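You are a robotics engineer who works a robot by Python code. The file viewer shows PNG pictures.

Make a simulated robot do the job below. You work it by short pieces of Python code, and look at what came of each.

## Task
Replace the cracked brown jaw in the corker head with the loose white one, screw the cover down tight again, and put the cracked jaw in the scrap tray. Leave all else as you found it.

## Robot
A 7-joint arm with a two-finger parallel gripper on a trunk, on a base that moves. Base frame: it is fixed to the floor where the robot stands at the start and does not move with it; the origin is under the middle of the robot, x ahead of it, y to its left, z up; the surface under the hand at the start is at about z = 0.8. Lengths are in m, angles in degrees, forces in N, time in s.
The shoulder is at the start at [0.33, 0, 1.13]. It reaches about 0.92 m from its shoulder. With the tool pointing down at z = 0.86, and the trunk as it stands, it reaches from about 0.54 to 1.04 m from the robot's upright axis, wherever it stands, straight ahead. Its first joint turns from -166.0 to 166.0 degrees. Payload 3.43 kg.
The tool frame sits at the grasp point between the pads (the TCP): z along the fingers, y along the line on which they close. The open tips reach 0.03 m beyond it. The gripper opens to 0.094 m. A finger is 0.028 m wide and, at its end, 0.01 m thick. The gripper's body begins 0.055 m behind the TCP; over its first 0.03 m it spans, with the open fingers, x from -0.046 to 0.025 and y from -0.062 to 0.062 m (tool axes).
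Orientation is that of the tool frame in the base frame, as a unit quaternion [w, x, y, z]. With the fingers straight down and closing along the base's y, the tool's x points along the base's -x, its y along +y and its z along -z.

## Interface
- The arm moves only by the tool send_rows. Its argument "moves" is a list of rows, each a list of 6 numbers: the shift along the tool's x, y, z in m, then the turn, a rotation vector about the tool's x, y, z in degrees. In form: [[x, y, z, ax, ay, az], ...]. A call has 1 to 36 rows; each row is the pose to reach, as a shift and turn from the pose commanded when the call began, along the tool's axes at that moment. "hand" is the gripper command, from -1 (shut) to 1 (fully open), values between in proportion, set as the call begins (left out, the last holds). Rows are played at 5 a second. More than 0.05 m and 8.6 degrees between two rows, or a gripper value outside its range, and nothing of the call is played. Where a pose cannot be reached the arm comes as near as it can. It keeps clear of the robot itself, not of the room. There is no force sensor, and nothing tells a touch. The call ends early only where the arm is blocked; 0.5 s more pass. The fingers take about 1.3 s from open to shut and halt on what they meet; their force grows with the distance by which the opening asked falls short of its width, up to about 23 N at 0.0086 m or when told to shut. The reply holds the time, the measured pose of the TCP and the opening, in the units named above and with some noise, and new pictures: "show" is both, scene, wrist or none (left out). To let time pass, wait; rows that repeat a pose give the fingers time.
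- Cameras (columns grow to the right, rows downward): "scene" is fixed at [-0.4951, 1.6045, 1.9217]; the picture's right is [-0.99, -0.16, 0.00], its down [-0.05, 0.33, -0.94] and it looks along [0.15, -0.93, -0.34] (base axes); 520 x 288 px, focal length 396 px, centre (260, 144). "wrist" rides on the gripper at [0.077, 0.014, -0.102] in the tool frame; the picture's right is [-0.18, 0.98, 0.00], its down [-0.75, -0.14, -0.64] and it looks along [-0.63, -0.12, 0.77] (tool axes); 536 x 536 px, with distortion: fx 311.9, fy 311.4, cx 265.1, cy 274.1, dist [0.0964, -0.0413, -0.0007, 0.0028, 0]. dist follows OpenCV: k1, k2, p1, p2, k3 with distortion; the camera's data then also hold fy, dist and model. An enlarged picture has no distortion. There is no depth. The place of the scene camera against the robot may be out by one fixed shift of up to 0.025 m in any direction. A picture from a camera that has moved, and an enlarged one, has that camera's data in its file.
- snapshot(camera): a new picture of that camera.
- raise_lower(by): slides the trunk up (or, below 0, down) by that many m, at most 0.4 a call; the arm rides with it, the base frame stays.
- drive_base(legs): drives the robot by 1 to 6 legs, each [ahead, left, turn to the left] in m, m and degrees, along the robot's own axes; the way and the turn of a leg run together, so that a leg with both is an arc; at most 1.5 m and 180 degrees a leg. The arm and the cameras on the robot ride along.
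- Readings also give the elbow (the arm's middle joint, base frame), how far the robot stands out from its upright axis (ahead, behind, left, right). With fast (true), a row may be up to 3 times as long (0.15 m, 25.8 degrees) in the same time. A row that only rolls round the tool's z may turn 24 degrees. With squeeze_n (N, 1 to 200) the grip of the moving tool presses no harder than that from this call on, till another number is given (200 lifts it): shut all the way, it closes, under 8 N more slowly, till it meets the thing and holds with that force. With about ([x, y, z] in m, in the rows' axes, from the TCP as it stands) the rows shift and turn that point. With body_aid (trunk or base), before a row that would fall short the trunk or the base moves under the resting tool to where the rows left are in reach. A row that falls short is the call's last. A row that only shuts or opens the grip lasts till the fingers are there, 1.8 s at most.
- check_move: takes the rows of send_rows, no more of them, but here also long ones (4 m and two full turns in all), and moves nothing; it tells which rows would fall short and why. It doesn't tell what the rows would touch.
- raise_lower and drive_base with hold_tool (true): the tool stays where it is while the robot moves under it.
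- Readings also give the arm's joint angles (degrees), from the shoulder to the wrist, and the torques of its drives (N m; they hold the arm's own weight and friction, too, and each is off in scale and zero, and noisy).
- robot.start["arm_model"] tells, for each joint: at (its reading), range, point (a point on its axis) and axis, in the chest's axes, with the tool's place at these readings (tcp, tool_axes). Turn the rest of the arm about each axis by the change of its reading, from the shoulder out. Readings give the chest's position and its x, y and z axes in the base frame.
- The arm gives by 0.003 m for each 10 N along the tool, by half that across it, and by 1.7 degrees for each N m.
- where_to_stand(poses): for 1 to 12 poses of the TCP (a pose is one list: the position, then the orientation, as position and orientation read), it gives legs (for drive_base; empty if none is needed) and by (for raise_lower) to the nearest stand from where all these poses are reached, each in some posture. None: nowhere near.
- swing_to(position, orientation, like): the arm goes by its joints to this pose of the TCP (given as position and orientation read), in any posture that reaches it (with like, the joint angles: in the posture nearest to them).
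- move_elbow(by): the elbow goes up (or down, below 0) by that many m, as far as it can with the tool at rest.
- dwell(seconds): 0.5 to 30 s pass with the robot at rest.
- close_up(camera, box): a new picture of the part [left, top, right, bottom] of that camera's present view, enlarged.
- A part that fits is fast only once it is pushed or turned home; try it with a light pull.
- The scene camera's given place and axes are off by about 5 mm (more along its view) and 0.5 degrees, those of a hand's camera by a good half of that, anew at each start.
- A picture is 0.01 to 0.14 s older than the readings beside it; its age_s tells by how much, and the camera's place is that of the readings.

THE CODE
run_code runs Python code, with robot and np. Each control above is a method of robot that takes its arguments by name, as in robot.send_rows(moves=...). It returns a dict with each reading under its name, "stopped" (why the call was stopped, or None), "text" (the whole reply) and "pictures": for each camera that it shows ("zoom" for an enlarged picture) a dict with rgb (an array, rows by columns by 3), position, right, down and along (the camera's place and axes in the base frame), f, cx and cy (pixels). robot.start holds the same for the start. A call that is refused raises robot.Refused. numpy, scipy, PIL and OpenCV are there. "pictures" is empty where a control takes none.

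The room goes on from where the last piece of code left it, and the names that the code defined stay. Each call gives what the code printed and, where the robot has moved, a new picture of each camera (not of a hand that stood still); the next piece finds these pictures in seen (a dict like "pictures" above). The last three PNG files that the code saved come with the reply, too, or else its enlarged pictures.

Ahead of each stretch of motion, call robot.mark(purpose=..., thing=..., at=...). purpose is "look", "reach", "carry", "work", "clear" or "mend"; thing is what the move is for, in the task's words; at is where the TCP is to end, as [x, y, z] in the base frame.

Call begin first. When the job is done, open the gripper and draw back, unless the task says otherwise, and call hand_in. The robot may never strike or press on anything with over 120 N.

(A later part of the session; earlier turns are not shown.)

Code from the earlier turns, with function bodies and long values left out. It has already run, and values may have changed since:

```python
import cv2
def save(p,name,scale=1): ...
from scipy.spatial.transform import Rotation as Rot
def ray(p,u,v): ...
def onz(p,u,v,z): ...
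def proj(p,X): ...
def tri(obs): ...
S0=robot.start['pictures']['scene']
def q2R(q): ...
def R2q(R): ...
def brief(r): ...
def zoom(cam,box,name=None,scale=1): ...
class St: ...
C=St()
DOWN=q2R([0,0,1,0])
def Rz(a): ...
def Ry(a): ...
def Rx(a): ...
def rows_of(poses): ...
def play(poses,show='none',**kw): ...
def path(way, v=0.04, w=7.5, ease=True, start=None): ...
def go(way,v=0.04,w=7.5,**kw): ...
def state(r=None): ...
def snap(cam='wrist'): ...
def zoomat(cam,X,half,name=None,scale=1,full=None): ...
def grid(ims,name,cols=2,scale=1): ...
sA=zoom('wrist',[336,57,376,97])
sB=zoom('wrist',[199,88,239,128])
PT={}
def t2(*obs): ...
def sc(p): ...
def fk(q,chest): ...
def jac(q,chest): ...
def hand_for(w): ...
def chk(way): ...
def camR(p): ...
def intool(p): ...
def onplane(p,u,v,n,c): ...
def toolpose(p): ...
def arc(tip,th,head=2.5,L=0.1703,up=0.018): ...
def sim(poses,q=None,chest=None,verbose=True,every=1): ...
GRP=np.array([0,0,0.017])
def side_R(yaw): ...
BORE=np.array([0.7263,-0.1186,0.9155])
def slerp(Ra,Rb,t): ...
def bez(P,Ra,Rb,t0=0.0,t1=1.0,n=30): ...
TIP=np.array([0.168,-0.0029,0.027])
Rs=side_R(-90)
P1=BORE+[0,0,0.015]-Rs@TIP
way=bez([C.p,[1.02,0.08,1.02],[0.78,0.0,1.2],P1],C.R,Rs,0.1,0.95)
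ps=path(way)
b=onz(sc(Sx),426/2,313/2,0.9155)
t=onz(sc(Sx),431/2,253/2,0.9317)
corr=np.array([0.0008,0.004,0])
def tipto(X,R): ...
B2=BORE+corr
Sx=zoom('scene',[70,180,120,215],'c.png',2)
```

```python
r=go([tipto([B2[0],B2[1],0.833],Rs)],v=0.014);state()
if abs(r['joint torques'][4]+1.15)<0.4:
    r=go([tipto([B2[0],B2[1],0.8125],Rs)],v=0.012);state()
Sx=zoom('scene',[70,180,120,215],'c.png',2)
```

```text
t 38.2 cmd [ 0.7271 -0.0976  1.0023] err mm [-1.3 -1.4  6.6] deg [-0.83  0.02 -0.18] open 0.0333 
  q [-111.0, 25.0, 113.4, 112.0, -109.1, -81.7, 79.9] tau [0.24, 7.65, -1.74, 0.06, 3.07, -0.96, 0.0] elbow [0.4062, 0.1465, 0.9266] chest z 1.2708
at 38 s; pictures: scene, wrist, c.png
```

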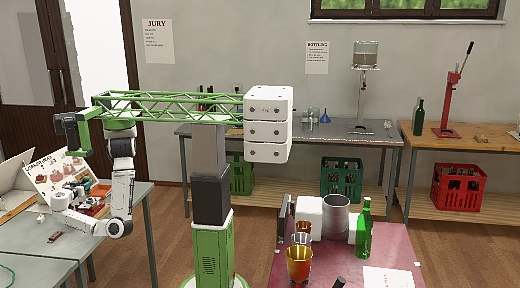

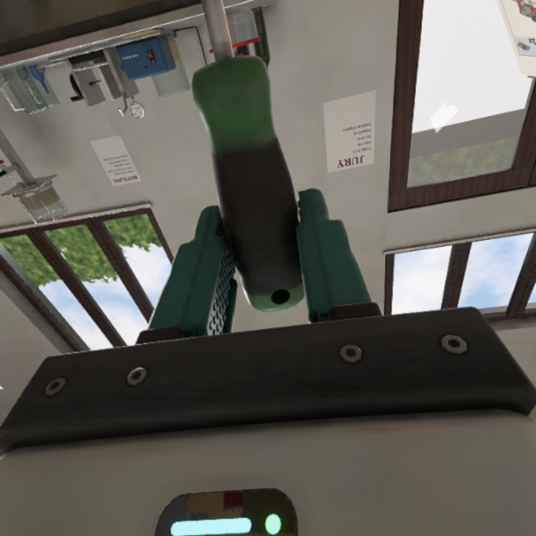

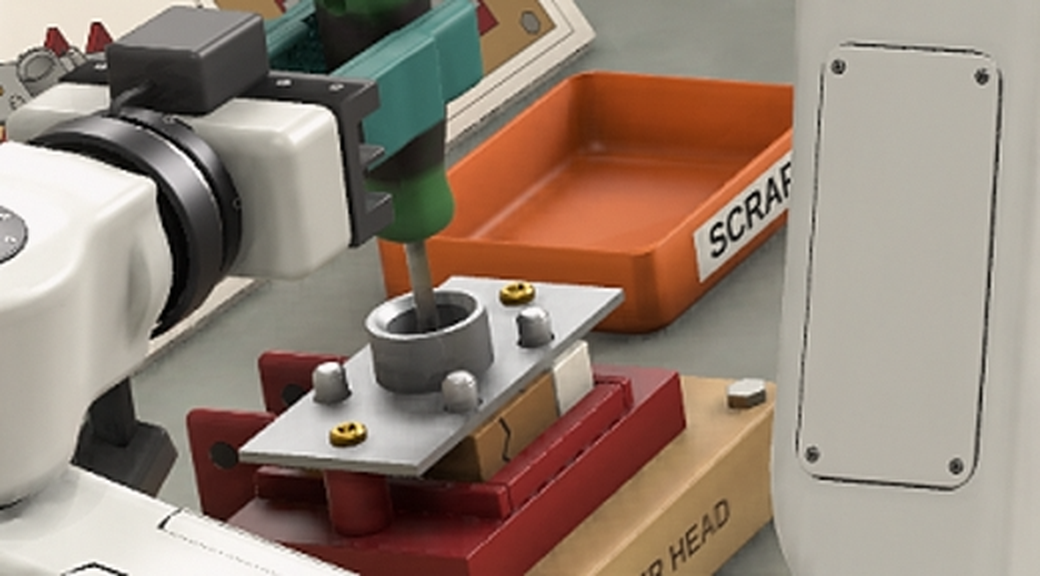

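```python
robot.mark(purpose='carry',thing='screwdriver',at=[0.742,-0.098,1.007])
Rl=Ry(5.5)@Rs
r=go([tipto([B2[0],B2[1],0.8378],Rl)],v=0.008,w=3);state()
robot.mark(purpose='reach',thing='screwdriver',at=[0.7263,-0.1186,1.012])
r=play([(C.p,C.R)],hand=hand_for(0.085));state()
Wa=snap();Sx=zoom('scene',[65,165,125,215],'c.png',2)
```

```text
t 39.4 cmd [ 0.7433 -0.0976  1.0064] err mm [ 0.8 -0.9  2.3] deg [-0.13  0.13  0.  ] open 0.0329 
  q [-104.3, 24.3, 107.0, 109.7, -108.7, -82.0, 73.6] tau [-0.11, 3.78, -3.02, 6.94, -1.04, -0.07, 0.03] elbow [0.4298, 0.1445, 0.9295] chest z 1.2704
t 40.6 cmd [ 0.7433 -0.0976  1.0064] err mm [-0.8 -0.7  1.3] deg [-0.19  0.07  0.06] open 0.0848 
  q [-104.7, 24.3, 107.4, 109.7, -108.7, -82.0, 73.7] tau [0.71, 4.11, -3.85, 6.33, -1.0, -0.08, -0.04] elbow [0.4298, 0.1481, 0.929] chest z 1.2706
at 41 s; pictures: scene, wrist, c.png
```

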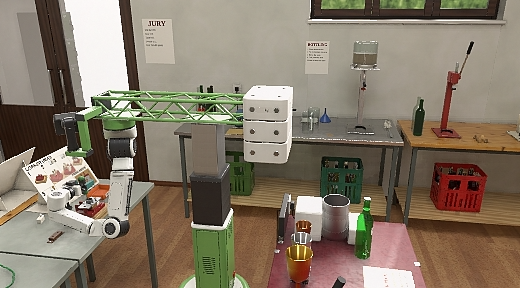

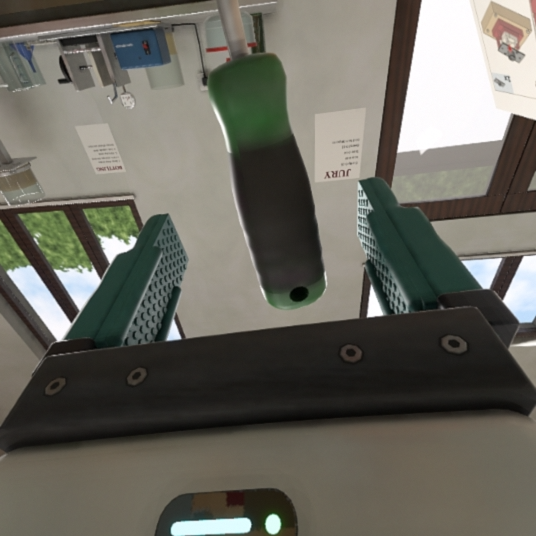

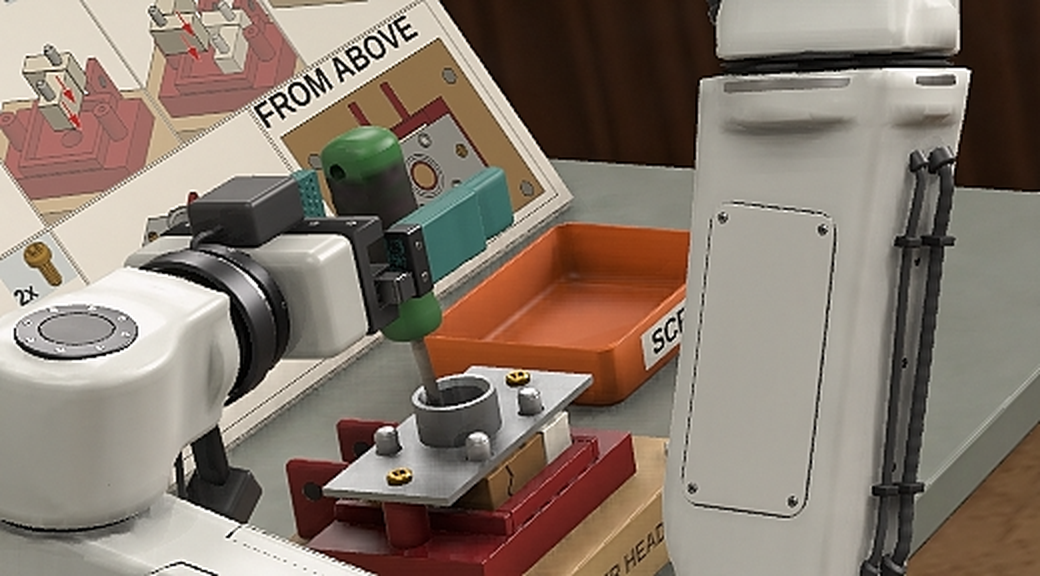

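```python
TP=np.array([0.7268,-0.1165,0.84])
Rt=Ry(7)@Rz(-90)@DOWN
G0=C.p+C.R@GRP;G1=TP-Rt[:,2]*0.156;R0=C.R.copy()
way=[]
for s in np.linspace(0,1,13)[1:]:
    R=slerp(R0,Rt,s);G=G0+(G1-G0)*s**2
    way.append((G-R@GRP,R))
ps=path(way);print(robot.check_move(moves=rows_of(ps))['text'])
r=play(ps,hand=hand_for(0.07));state()
Wb=snap();Wbz=zoom('wrist',[150,80,410,340],'a.png',2);Sx=zoom('scene',[65,165,125,215],'c.png',2)
```

```text
every row is in reach
t 43.7 cmd [ 0.7479 -0.1165  1.0117] err mm [-0.7 -0.6  1.1] deg [ 0.17 -0.03  0.15] open 0.0697 
  q [-40.9, 75.1, 89.5, 118.9, -84.0, -99.2, 11.7] tau [1.49, 17.27, -8.6, 1.09, -1.03, -0.34, -0.05] elbow [0.7262, 0.206, 1.1748] chest z 1.27
at 44 s; pictures: scene, wrist, a.png, c.png
```

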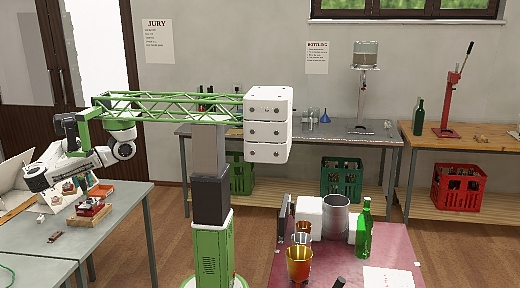

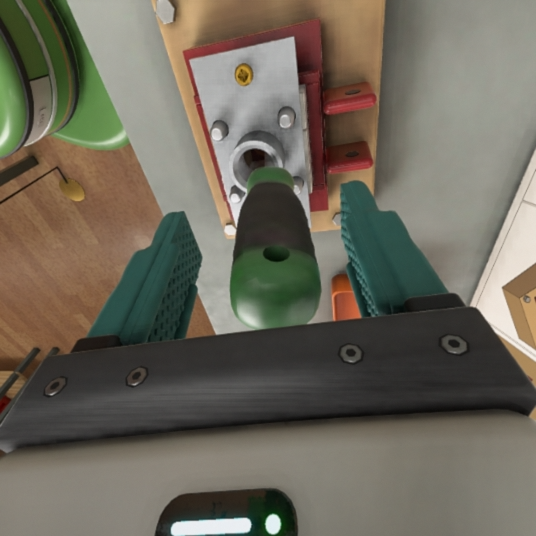

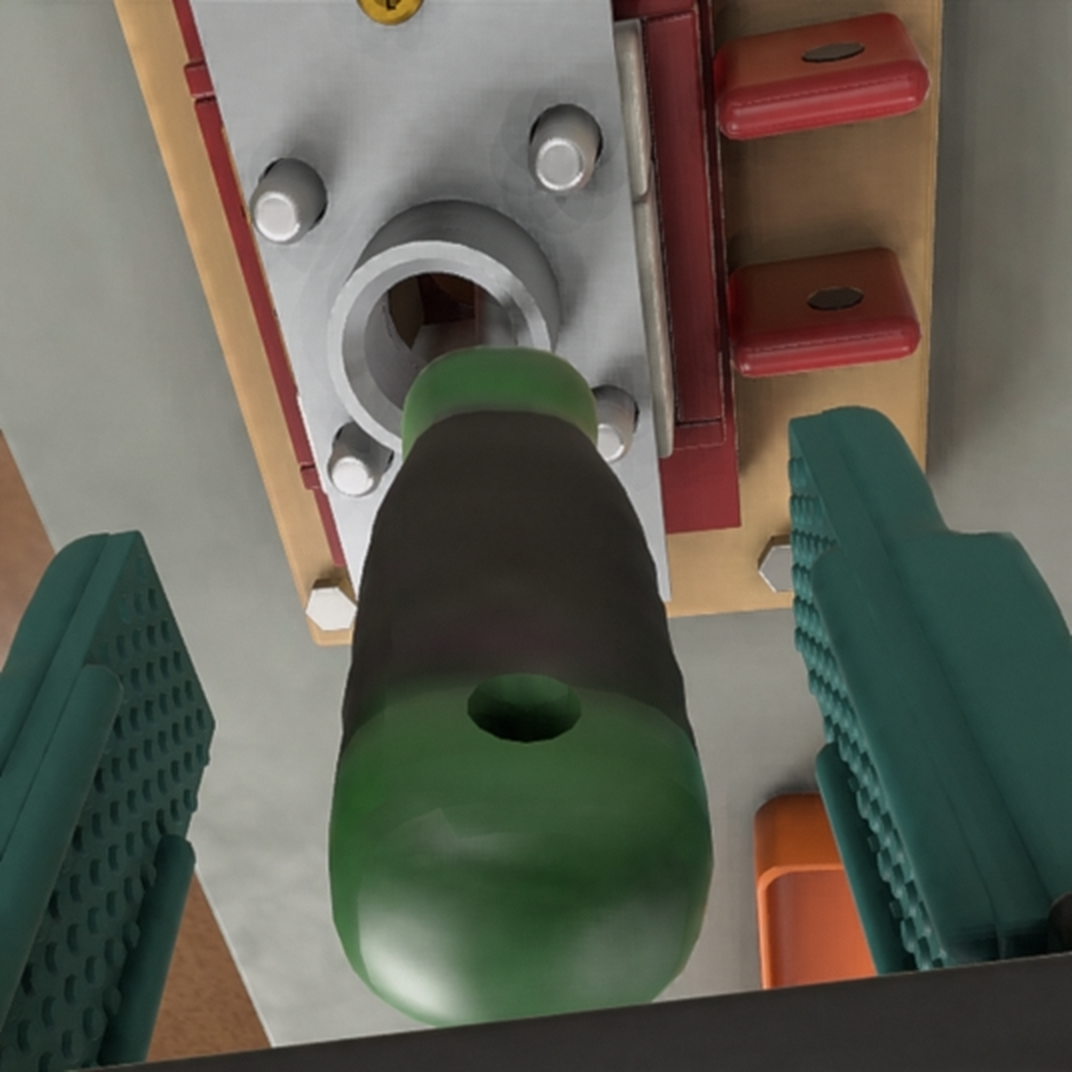

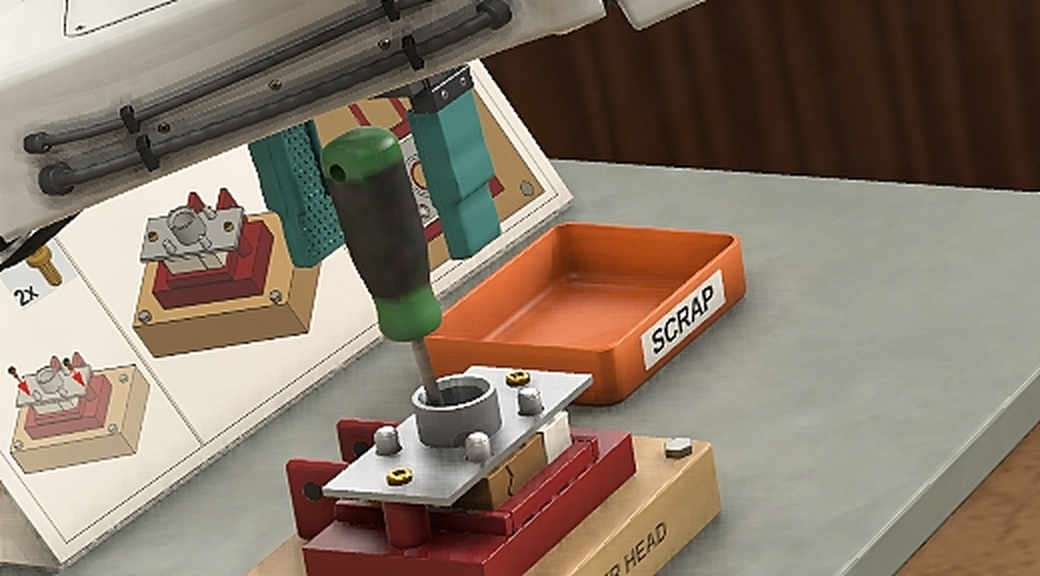

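```python
pT,RT=toolpose(Wb)
X,e=tri([(Wa,299,293.5),(Wbz,262,354)]);print(X,e,RT.T@(X-pT))
X,e=tri([(sc(Sx),337/2,173/2),(Wbz,262,354)]);print(X,e,RT.T@(X-pT))
I=intool(Wbz)
for z in (-0.017,-0.0195,-0.022): print('hole',onz(I,262,354,z))
for z in (0.062,0.066): print('front',onz(I,497/2,348/2,z),onz(I,402/2,430/2,z),onz(I,597/2,420/2,z))
for z in (-0.022,): print('butt',onz(I,329/2,860/2,z),onz(I,714/2,850/2,z))
pa,Ra=toolpose(Wa);Ia=intool(Wa)
for x in (0.062,): print('front side view',onplane(Ia,208,82,[1,0,0],x),onplane(Ia,286,70,[1,0,0],x))
```

```text
[ 0.7569 -0.1021  1.0299] [0.0011, 0.0011] [ 0.0153  0.0074 -0.0172]
[ 0.7562 -0.1006  1.032 ] [0.0, 0.0] [ 0.0168  0.0065 -0.0192]
hole [ 0.0152  0.0063 -0.017 ]
hole [ 0.017   0.0066 -0.0195]
hole [ 0.0188  0.0068 -0.022 ]
front [0.0142 0.0048 0.062 ] [ 0.0056 -0.0094  0.062 ] [0.0023 0.0161 0.062 ]
front [0.0126 0.0046 0.066 ] [ 0.0039 -0.01    0.066 ] [0.0005 0.0162 0.066 ]
butt [ 0.0063 -0.0117 -0.022 ] [ 0.0017  0.0199 -0.022 ]
front side view [ 0.062  -0.0072  0.0147] [0.062  0.0171 0.0047]
at 44 s; pictures: none, as the robot has not moved
```

```python
r=play([(C.p+C.R@[0.001,0.0035,0],C.R)]*1+[(C.p+C.R@[0.001,0.0035,0],C.R)]*5,hand=-1,squeeze_n=200);state()
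Wc=snap();Wcz=zoom('wrist',[150,80,410,340],'a.png',2)
```

```text
t 44.9 cmd [ 0.7514 -0.1155  1.0113] err mm [ 0.  -1.7  2.3] deg [0.18 0.14 0.23] open 0.0331 
  q [-40.9, 75.2, 89.4, 118.2, -84.1, -99.3, 12.4] tau [0.14, 17.27, -8.41, 1.89, -0.91, -0.36, 0.01] elbow [0.7262, 0.206, 1.1748] chest z 1.2699
at 45 s; pictures: scene, wrist, a.png
```

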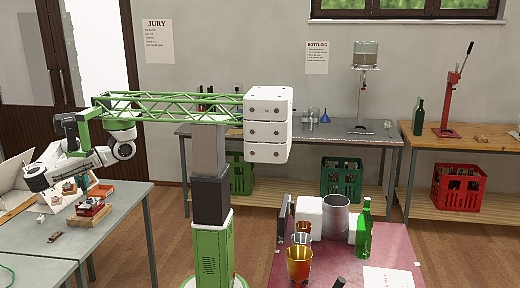

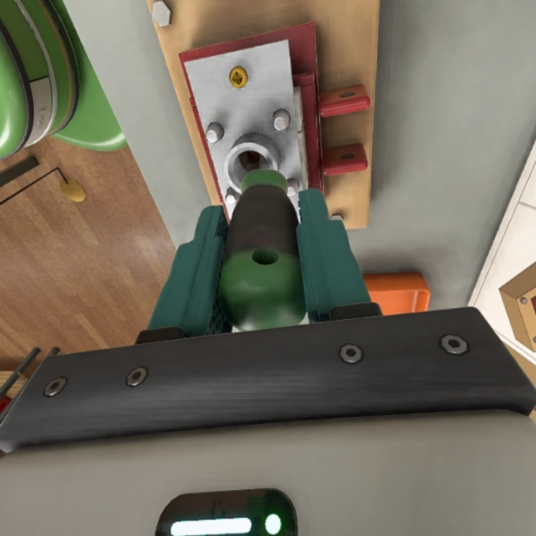

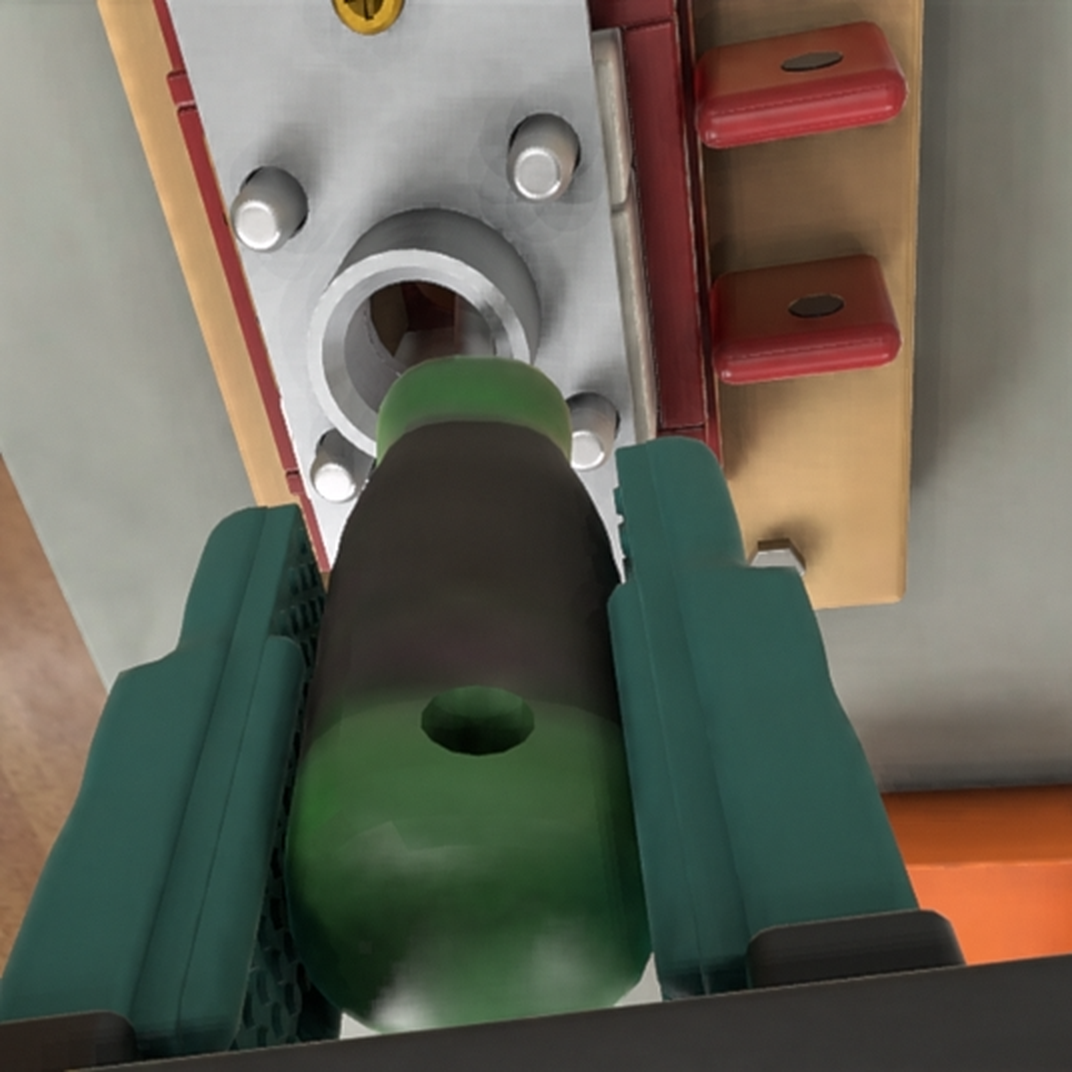

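```python
robot.mark(purpose='carry',thing='screwdriver',at=[0.727,-0.07,1.078])
TIP=np.array([0,0,0.172])
Rv=Rz(-90)@DOWN
r=go([tipto([0.7285,-0.117,0.85],Rv)],v=0.02,w=5);state()
r=robot.raise_lower(by=0.08);C.p=C.p+[0,0,0.08];C.last=r;state()
Wd=snap();Wdz=zoom('wrist',[215,105,275,165],'a.png',2);Sx=zoom('scene',[70,180,120,215],'c.png',2)
```

```text
t 45.8 cmd [ 0.7285 -0.117   1.022 ] err mm [ 0.3 -0.5  1.8] deg [ 0.08 -0.08  0.16] open 0.0332 
  q [-41.0, 76.3, 88.7, 127.0, -79.7, -99.3, 4.8] tau [0.69, 16.41, -8.17, 0.36, -0.93, -0.35, 0.04] elbow [0.7265, 0.2072, 1.1795] chest z 1.2699
t 47.3 cmd [ 0.7285 -0.117   1.102 ] err mm [ 0.4 -1.7  1.9] deg [0.   0.   0.16] open 0.0332 
  q [-41.1, 76.9, 89.0, 126.9, -80.0, -98.6, 4.8] tau [0.76, 16.2, -8.6, 1.23, -1.01, -0.3, -0.04] elbow [0.7289, 0.2086, 1.2659] chest z 1.3482
at 47 s; pictures: scene, wrist, a.png, c.png
```

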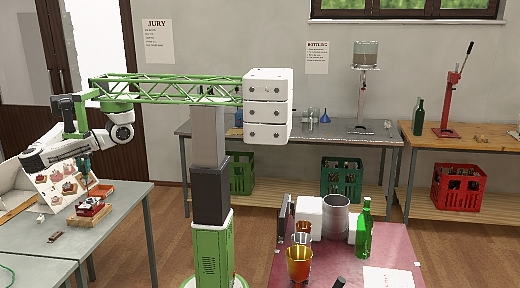

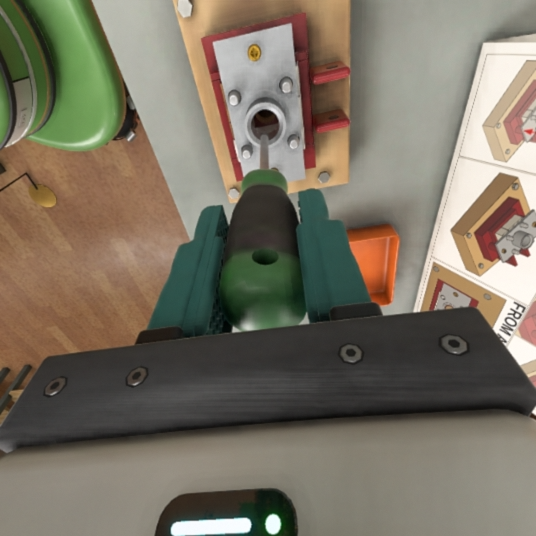

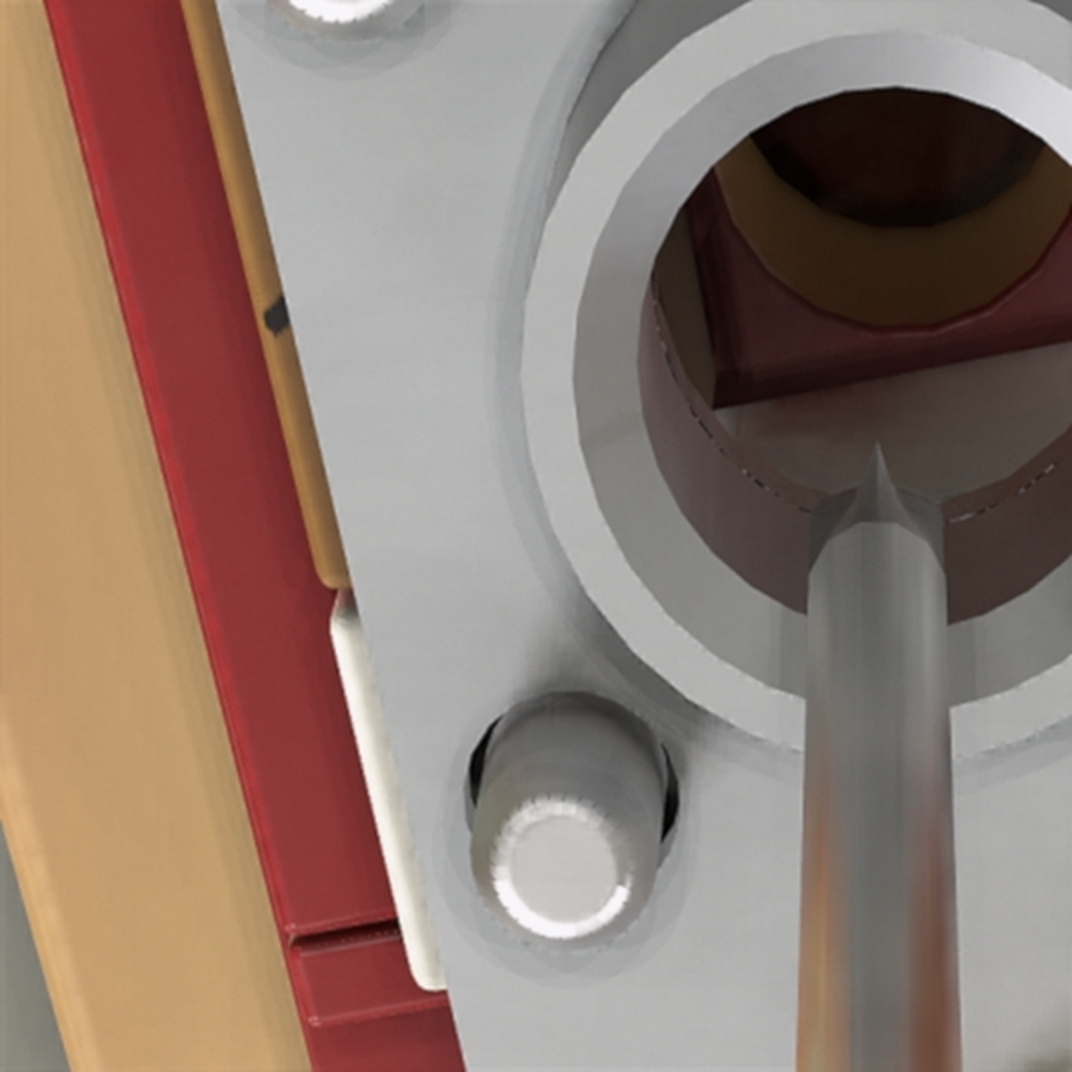

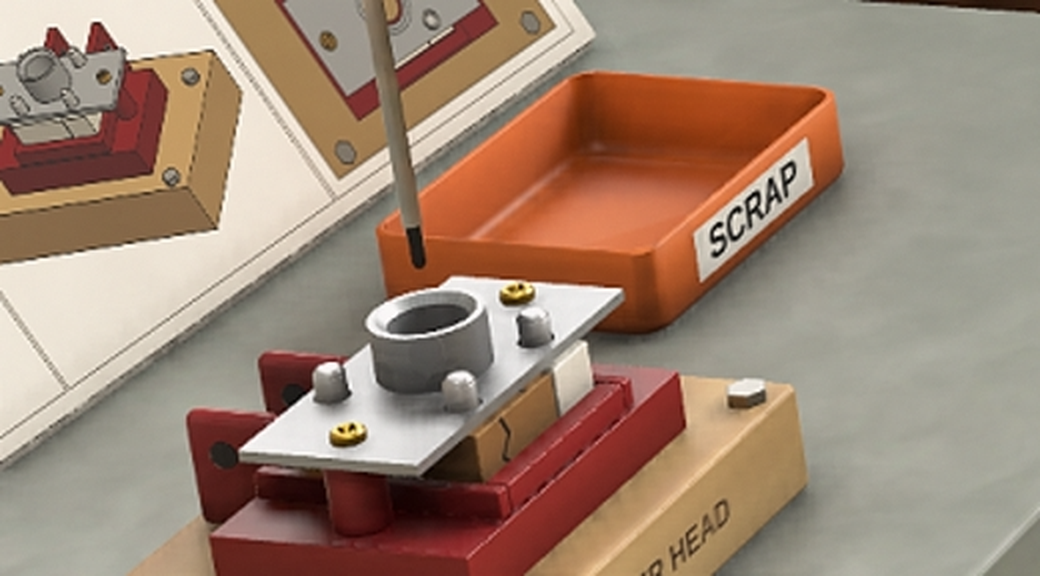

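```python
def cross(p,pts,z):
    P=np.array([onz(p,u,v,z) for u,v in pts]);c=P.mean(0)
    a=np.degrees(np.arctan2(P[:,1]-c[1],P[:,0]-c[0]))
    m=np.degrees(np.angle(np.exp(4j*np.radians(a)).mean()))/4
    return c,m,np.linalg.norm(P-c,axis=1).mean()
print(cross(sA,[(276,213),(340,273),(275,359),(212,298)],0.8992))
print(cross(sB,[(245,220),(320,273),(278,349),(203,295)],0.8992))
I=intool(Wdz)
for u,v in ((878,443),(810,512),(943,505),(877,509)): print(onz(I,u/2,v/2,0.1695))
SOFF=np.array([0.0125,0.0112,-0.0043])
for X in (PT['scrA'],PT['scrB'],BORE):print(proj(sc(Sx),X)*2)
pT,RT=toolpose(Wd);print(pT,C.last['position'])
for z in (0.171,0.173,0.175): 
    t=onz(I,877/2,509/2,z-0.0035)+[0,0,0.0035];print(t,proj(sc(Sx),pT+RT@t)*2)
def yawR(a): return Rz(a)@DOWN
A0=np.array([0.7268,-0.070,0.8992])
def chk_yaw(X,ys):
    ps=[(C.p,C.R)]
    rows=[];
    for y in ys: rows.append((np.array(X)+[0,0,0.175],yawR(y)))
    rr=rows_of(rows)
    print(robot.check_move(moves=rr)['text'])
chk_yaw(A0,[-90,-170,-230,-250,-260])
chk_yaw(A0,[-90,-10,60,80,100,110])
```

```text
(array([ 0.7268, -0.0697,  0.8992]), np.float64(-0.728186084992184), np.float64(0.0032610157026418778))
(array([ 0.7268, -0.1672,  0.8992]), np.float64(-0.5042530432686363), np.float64(0.0032622206115927575))
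[ 0.0031 -0.0005  0.1695]
[ 0.0007 -0.0042  0.1695]
[-0.0001  0.0019  0.1695]
[ 0.0003 -0.0011  0.1695]
[[350.8471 429.6732]]
[[515.358  292.3324]]
[[429.0839 315.2842]]
[ 0.7293 -0.1179  1.1025] [0.7289, -0.1187, 1.1039]
[ 0.0009 -0.001   0.171 ] [[412.7449 273.4579]]
[ 0.0003 -0.0011  0.173 ] [[414.9173 278.1852]]
[-0.0003 -0.0012  0.175 ] [[417.0872 282.9072]]
would fall short: row 5 (row 5: joint 7 at its end (1 is at the shoulder); short by 0.0 m and 7.0 degrees; another posture of the arm reaches the last pose; with body_aid the robot looks for a place from which the rows are in reach)
would fall short: row 5 (row 5: the arm would meet the robot's body; short by 0.0 m and 7.0 degrees; another posture of the arm reaches the last pose; with body_aid the robot looks for a place from which the rows are in reach)
at 47 s; pictures: scene, wrist
```

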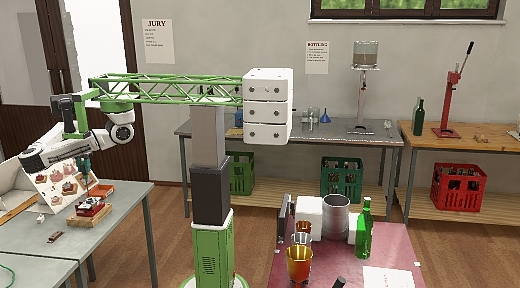

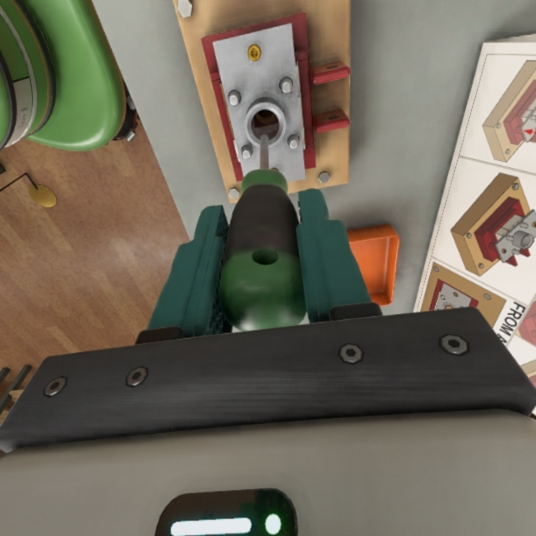

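```python
TIP=np.array([0.0007,-0.001,0.1715])
robot.mark(purpose='work',thing='cover screw',at=[0.727,-0.07,1.069])
yaw=-170.7
p1,R1=tipto(A0+[0,0.001,0.003],yawR(yaw))
r=go(bez([C.p,[0.727,-0.085,1.108],[p1[0],p1[1],1.10],p1],C.R,R1,0,0.8),v=0.02,w=8);state()
def look(X=None,name='g.png',hw=22,hs=9):
    w=zoom('wrist',[264-hw,130-hw,264+hw,130+hw])
    X=X if X is not None else C.p+C.R@TIP
    u,v=proj(sc(S0),X)[0]
    s=zoom('scene',[u-hs*1.8,v-hs*1.2,u+hs*1.8,v+hs*0.8])
    a=np.zeros((536,536+968,3),np.uint8);a[:,:536]=w['rgb'];a[:,536:]=cv2.resize(s['rgb'],(968,536),interpolation=cv2.INTER_CUBIC)
    save(a,name);return w,s
w,s=look(A0)
```

```text
t 50.1 cmd [ 0.7263 -0.0701  1.0737] err mm [-0.2 -1.9  2.1] deg [0.22 0.13 0.1 ] open 0.0332 
  q [-50.3, 80.2, 96.9, 128.9, -78.1, -91.1, 91.4] tau [0.63, 16.11, -8.06, 0.57, -0.93, -0.22, -0.08] elbow [0.6942, 0.2549, 1.2813] chest z 1.3496
at 50 s; pictures: scene, wrist, g.png
```

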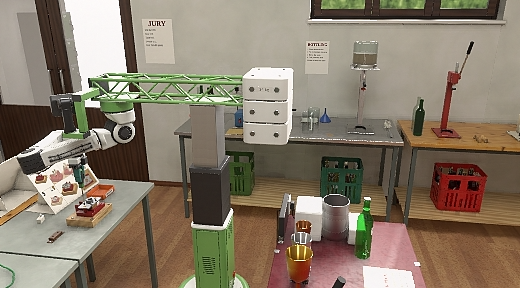

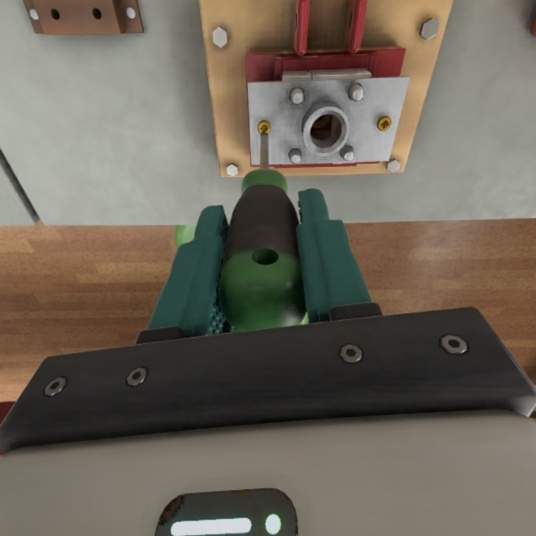

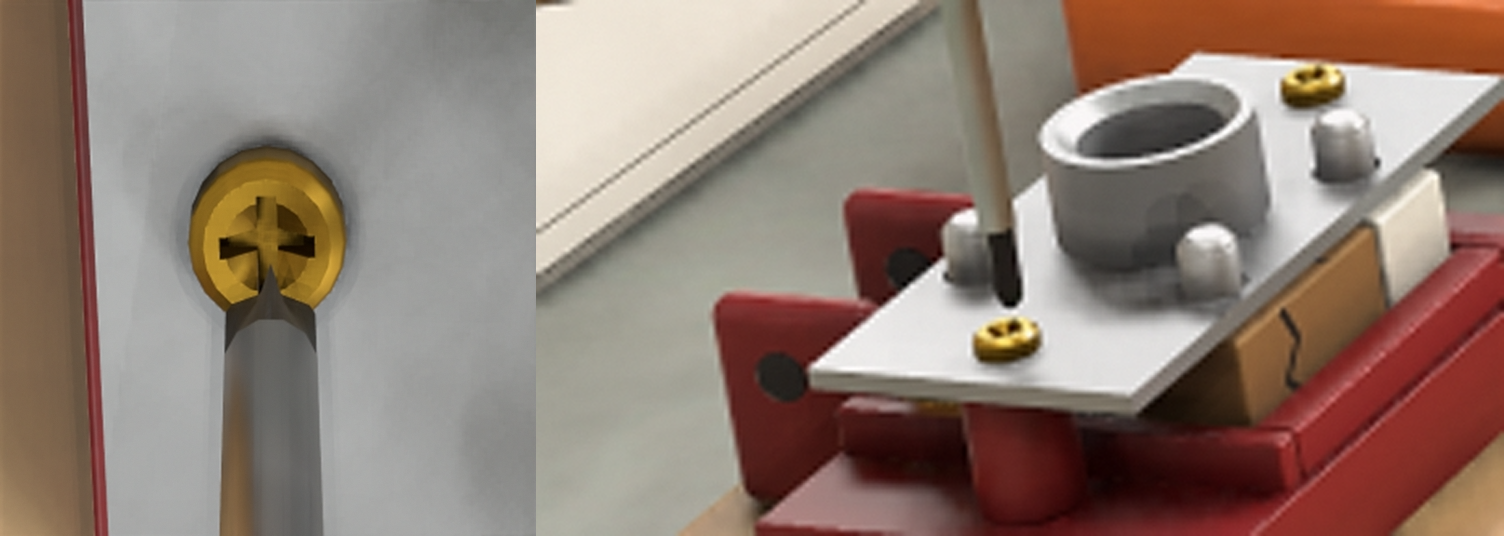

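```python
def spx(u,v): return (u-536)*520/968,v*288/536
a,_=tri([(w,267,246),(sc(s),*spx(1005,329))]);b,_=tri([(w,271,306),(sc(s),*spx(1009,292))]);print(a,b,(b-a)*1000)
def force(r,r0):
    q=r['joint angles'];J=jac(q,np.array(r['chest position']))
    dt=np.array(r['joint torques'])-np.array(r0['joint torques'])
    wgt=1/np.array([.45,.45,.45,.45,.1,.1,.06])
    R=q2R(r['orientation']);d=R@TIP
    Jv=J[:3]+np.cross(J[3:].T,d).T
    A=np.c_[Jv.T,J[5]]
    f=np.linalg.lstsq(A*wgt[:,None],-dt*wgt,rcond=None)[0]
    return np.round(f,2)   # force on the tip (x,y,z) and torque about z
r0=C.last
tA=C.p+C.R@TIP+[0.0016,0.0003,0]
r=go([tipto(tA+[0,0,-0.002],C.R),tipto(tA+[0,0,-0.0095],C.R)],v=0.005);state();print(force(r,r0))
w,s=look(A0)
```

```text
[ 0.7286 -0.0702  0.8994] [ 0.7269 -0.0705  0.9067] [-1.7674 -0.2871  7.3709]
t 51.3 cmd [ 0.7279 -0.0698  1.0642] err mm [ 0.  -1.2  3.6] deg [ 0.12 -0.1   0.22] open 0.0332 
  q [-50.4, 79.6, 97.8, 128.5, -76.9, -90.6, 91.7] tau [1.13, 15.77, -6.81, 1.86, -0.61, -0.26, -0.11] elbow [0.6911, 0.2561, 1.2797] chest z 1.3497
[ 0.01 -0.08  3.91  0.01]
at 51 s; pictures: scene, wrist, g.png
```

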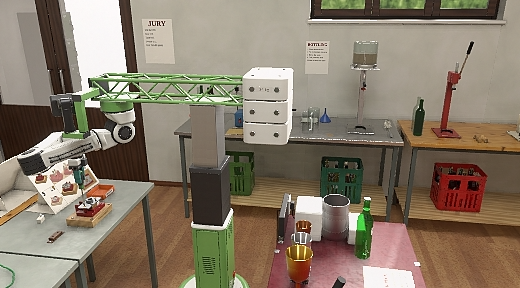

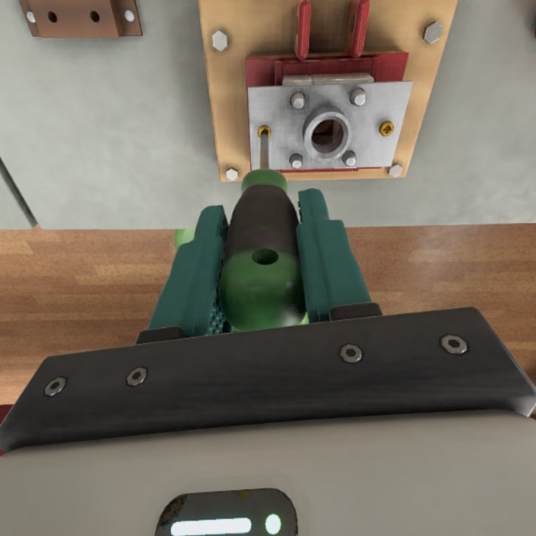

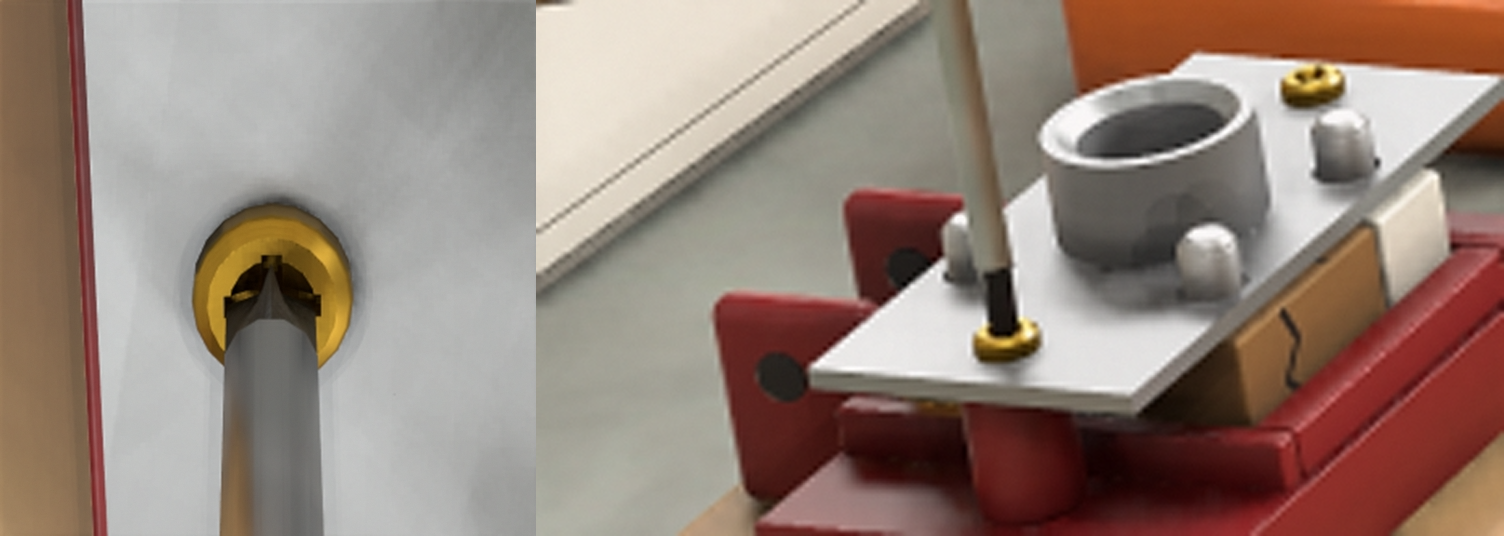

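```python
TIP=np.array([-0.0001,-0.001,0.1715])
tA=C.p+C.R@TIP;print(tA)
def turn_poses(X,y0,y1,dz=0.0,step=20,first=None):
    n=int(np.ceil(abs(y1-y0)/step));out=[]
    for k in range(1,n+1):
        s=k/n;out.append(tipto(np.array(X)+[0,0,dz*s],yawR(y0+(y1-y0)*s)))
    return out
tA=tA+[0,0,-0.002]
ps=[tipto(tA,C.R)]+turn_poses(tA,yaw,yaw+50,step=8.4);yaw+=50
r=play(ps);state();print(force(r,r0))
w,s=look(A0)
```

```text
[ 0.7276 -0.0688  0.8927]
t 53.2 cmd [ 0.7285 -0.0693  1.0622] err mm [-0.1 -1.6  5.8] deg [ 0.17 -0.3   0.19] open 0.0332 
  q [-51.3, 74.5, 95.0, 128.6, -74.5, -96.0, 43.3] tau [0.99, 14.69, -5.22, 0.98, -0.36, -0.04, -0.03] elbow [0.6843, 0.2574, 1.2494] chest z 1.3519
[ 0.17  0.49 10.03  0.07]
at 53 s; pictures: scene, wrist, g.png
```

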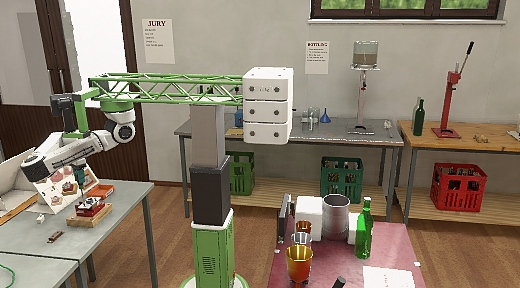

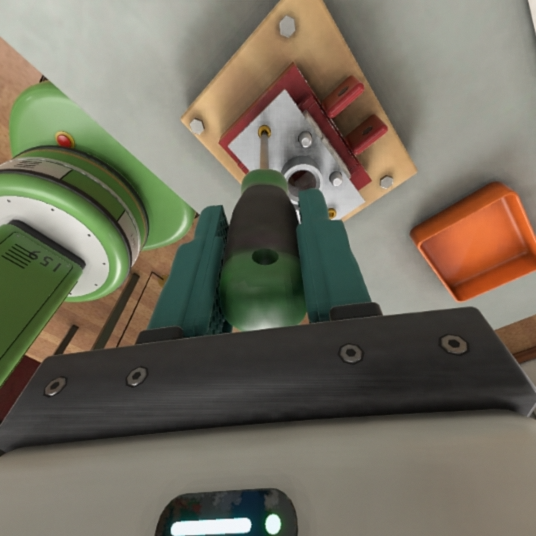

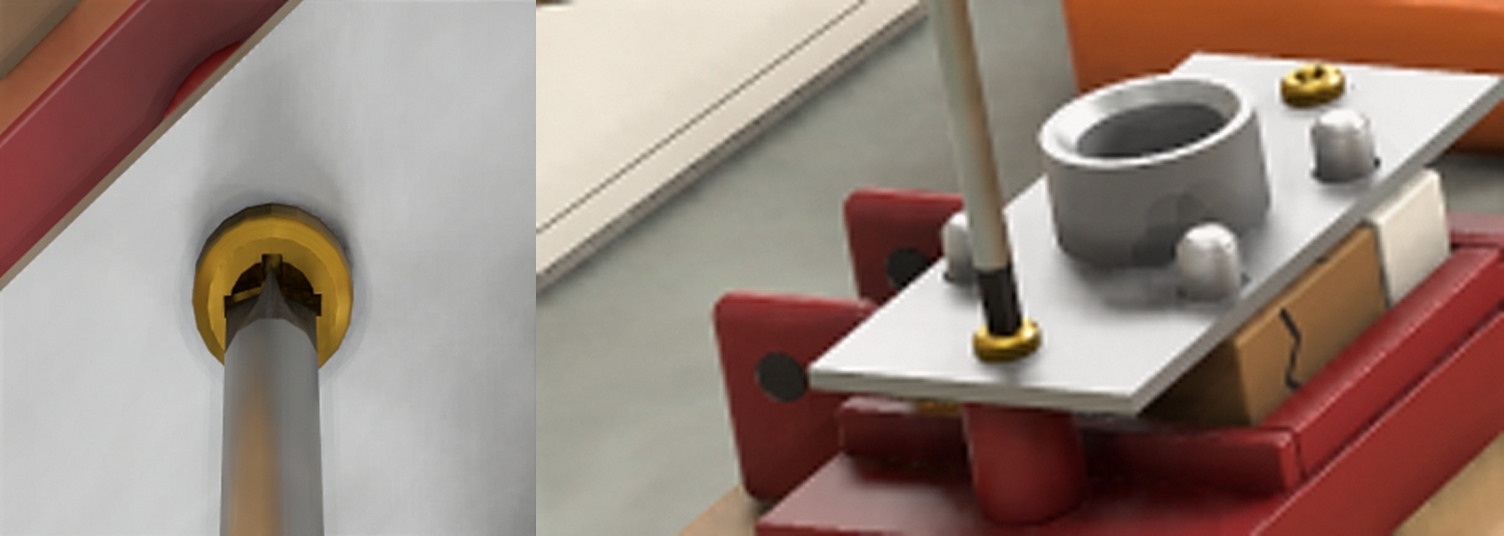

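```python
ps=turn_poses(tA,yaw,70,dz=0.0015,step=20)
try:
    r=play(ps)
except robot.Refused as e:
    print(e); r=play(ps,fast=True)
yaw=70;tA=tA+[0,0,0.0015]
state();print(force(r,r0))
w,s=look(A0)
```

```text
t 55.6 cmd [ 0.7266 -0.0686  1.0637] err mm [ 0.7 -1.9  4.7] deg [-0.03 -0.16  0.37] open 0.0332 
  q [-52.0, 71.8, 92.9, 129.2, -73.7, -99.2, -146.7] tau [1.2, 12.75, -5.75, 1.23, -0.9, -0.28, 0.09] elbow [0.6731, 0.2545, 1.2281] chest z 1.3479
[1.57 0.5  9.7  0.18]
at 56 s; pictures: scene, wrist, g.png
```

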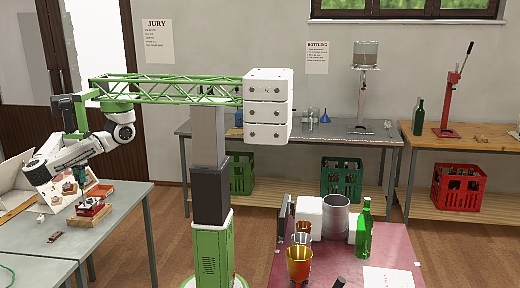

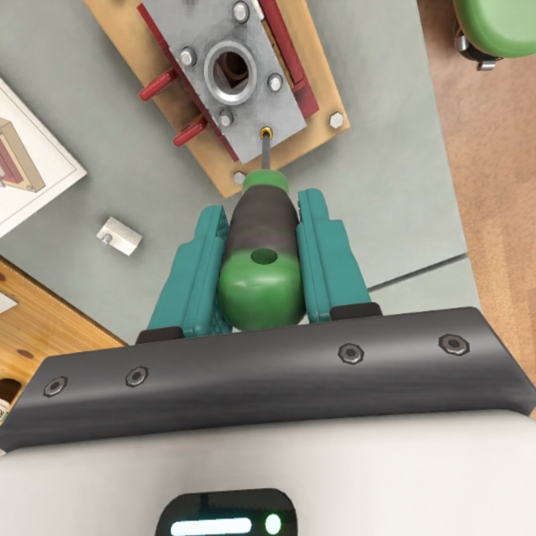

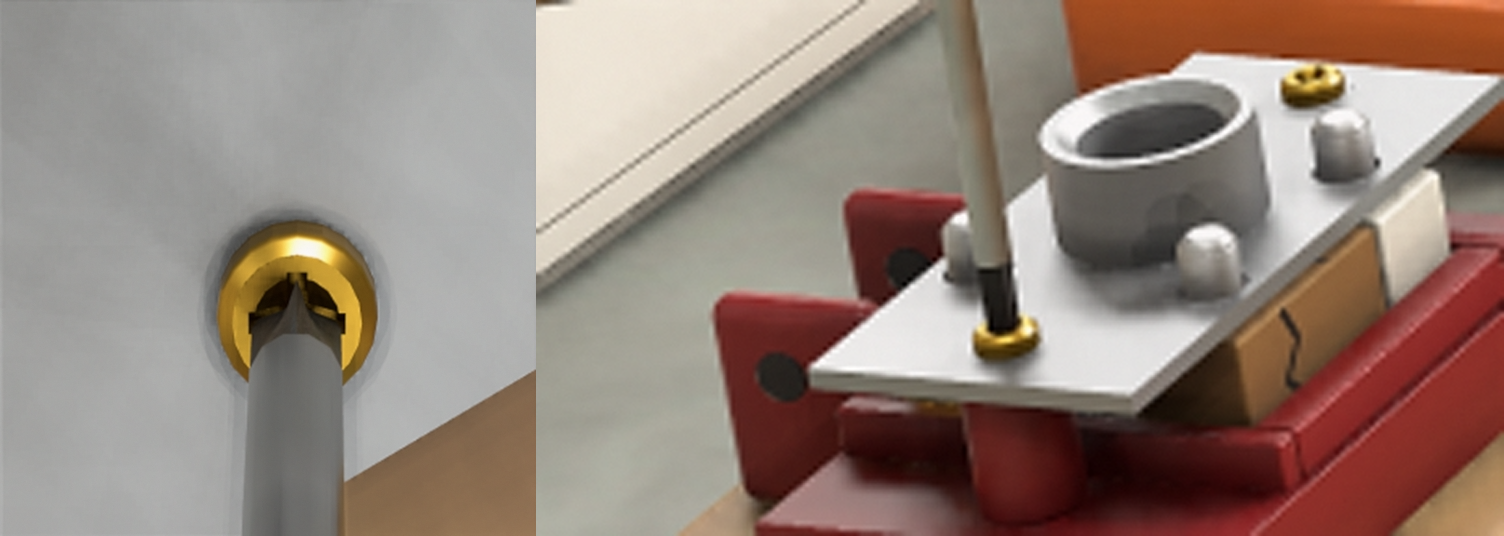

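```python
up=tA+[0,0,0.0095]
ps=[tipto(tA+[0,0,0.005],C.R),tipto(up,C.R)]+turn_poses(up,yaw,yaw-270,step=22.5);yaw-=270
r=play(ps);state();print(force(r,r0));r1=r
w,s=look(A0)
```

```text
t 58.9 cmd [ 0.7274 -0.0698  1.0732] err mm [-0.3 -2.3  2.1] deg [-0.09  0.13  0.3 ] open 0.0332 
  q [-49.4, 85.6, 100.3, 128.6, -80.2, -84.6, 119.6] tau [1.6, 15.44, -7.73, 0.48, -0.82, -0.14, 0.05] elbow [0.6976, 0.2574, 1.3158] chest z 1.3513
[0.07 0.34 2.14 0.14]
at 59 s; pictures: scene, wrist, g.png
```

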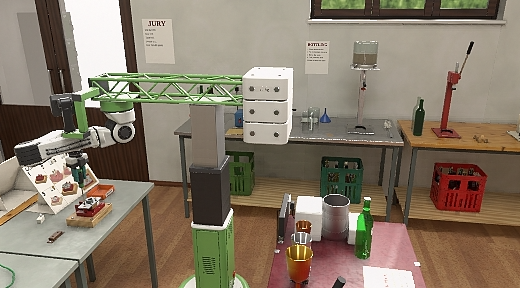

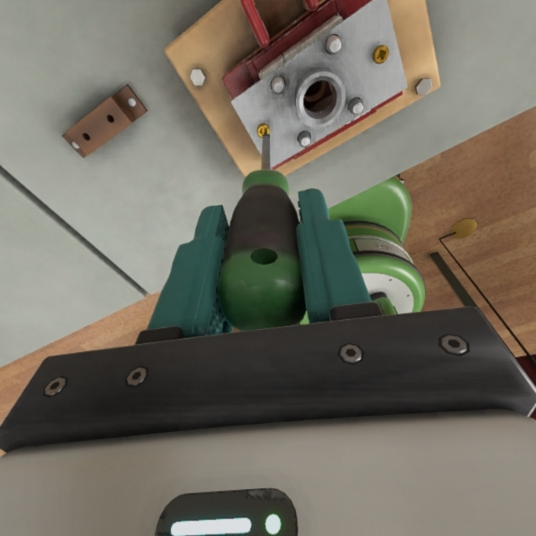

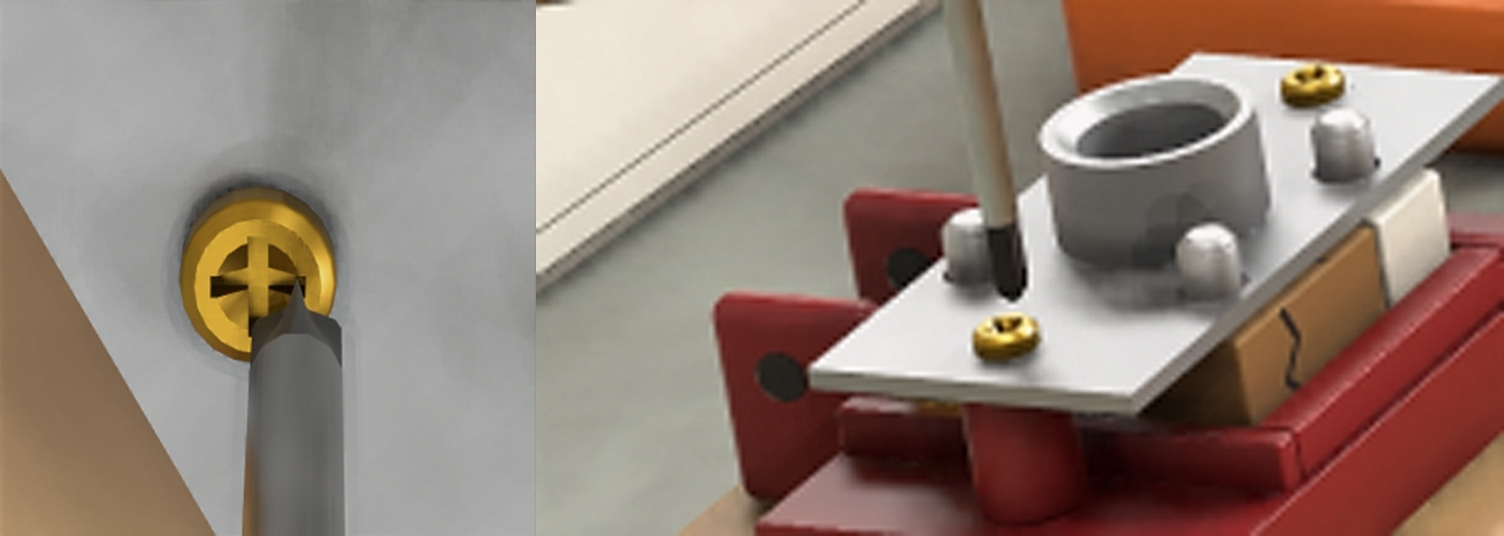

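```python
BIAS=np.array([-0.0008,0,0.0035])
def aim(w,tp,sp,h):
    global TIP
    I=intool(w);t=onz(I,*tp,0.168);sv=onz(I,*sp,0.168+h)
    TIP=t+BIAS
    X=C.p+C.R@(sv+BIAS-[0,0,h])
    print('TIP',TIP,'offset tool mm',np.round((sv-t)[:2]*1000,2),'axis',X)
    return X
def stroke(X,zs,y1,rise,push=0.003,back=None,lift=0.0095,step=22.5):
    # X: axis (xy), zs: commanded tip z at seat without force
    global yaw
    X=np.array([X[0],X[1],zs])
    ps=[tipto(X+[0,0,0.005],C.R),tipto(X+[0,0,0.001],C.R),tipto(X-[0,0,push],C.R)]
    ps+=turn_poses(X-[0,0,push],yaw,y1,dz=rise,step=step);yaw=y1
    if back is not None:
        up=X+[0,0,rise-push+lift];R=yawR(yaw)
        ps+=[tipto(up-[0,0,0.0045],R),tipto(up,R)]+turn_poses(up,yaw,yaw+back,step=22.5);yaw+=back
    r=play(ps);state();print(force(r,r0));return r
X=aim(w,(296,321),(257,286),0.0068)
zs=0.8952
r=stroke(X,zs,70,0.00075,push=0.0025);zs+=0.00075
w,s=look(A0)
```

```text
TIP [-0.0011  0.0005  0.1715] offset tool mm [ 0.77 -2.54] axis [ 0.7278 -0.0678  0.9017]
t 62.4 cmd [ 0.7279 -0.069   1.065 ] err mm [-0.5 -0.3  3.4] deg [ 0.16 -0.03  0.37] open 0.0332 
  q [-51.7, 71.9, 92.8, 128.8, -74.1, -99.3, -146.5] tau [0.2, 13.43, -7.03, 1.61, -0.52, -0.08, 0.0] elbow [0.678, 0.2513, 1.231] chest z 1.3476
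[0.12 0.56 6.74 0.08]
at 62 s; pictures: scene, wrist, g.png
```

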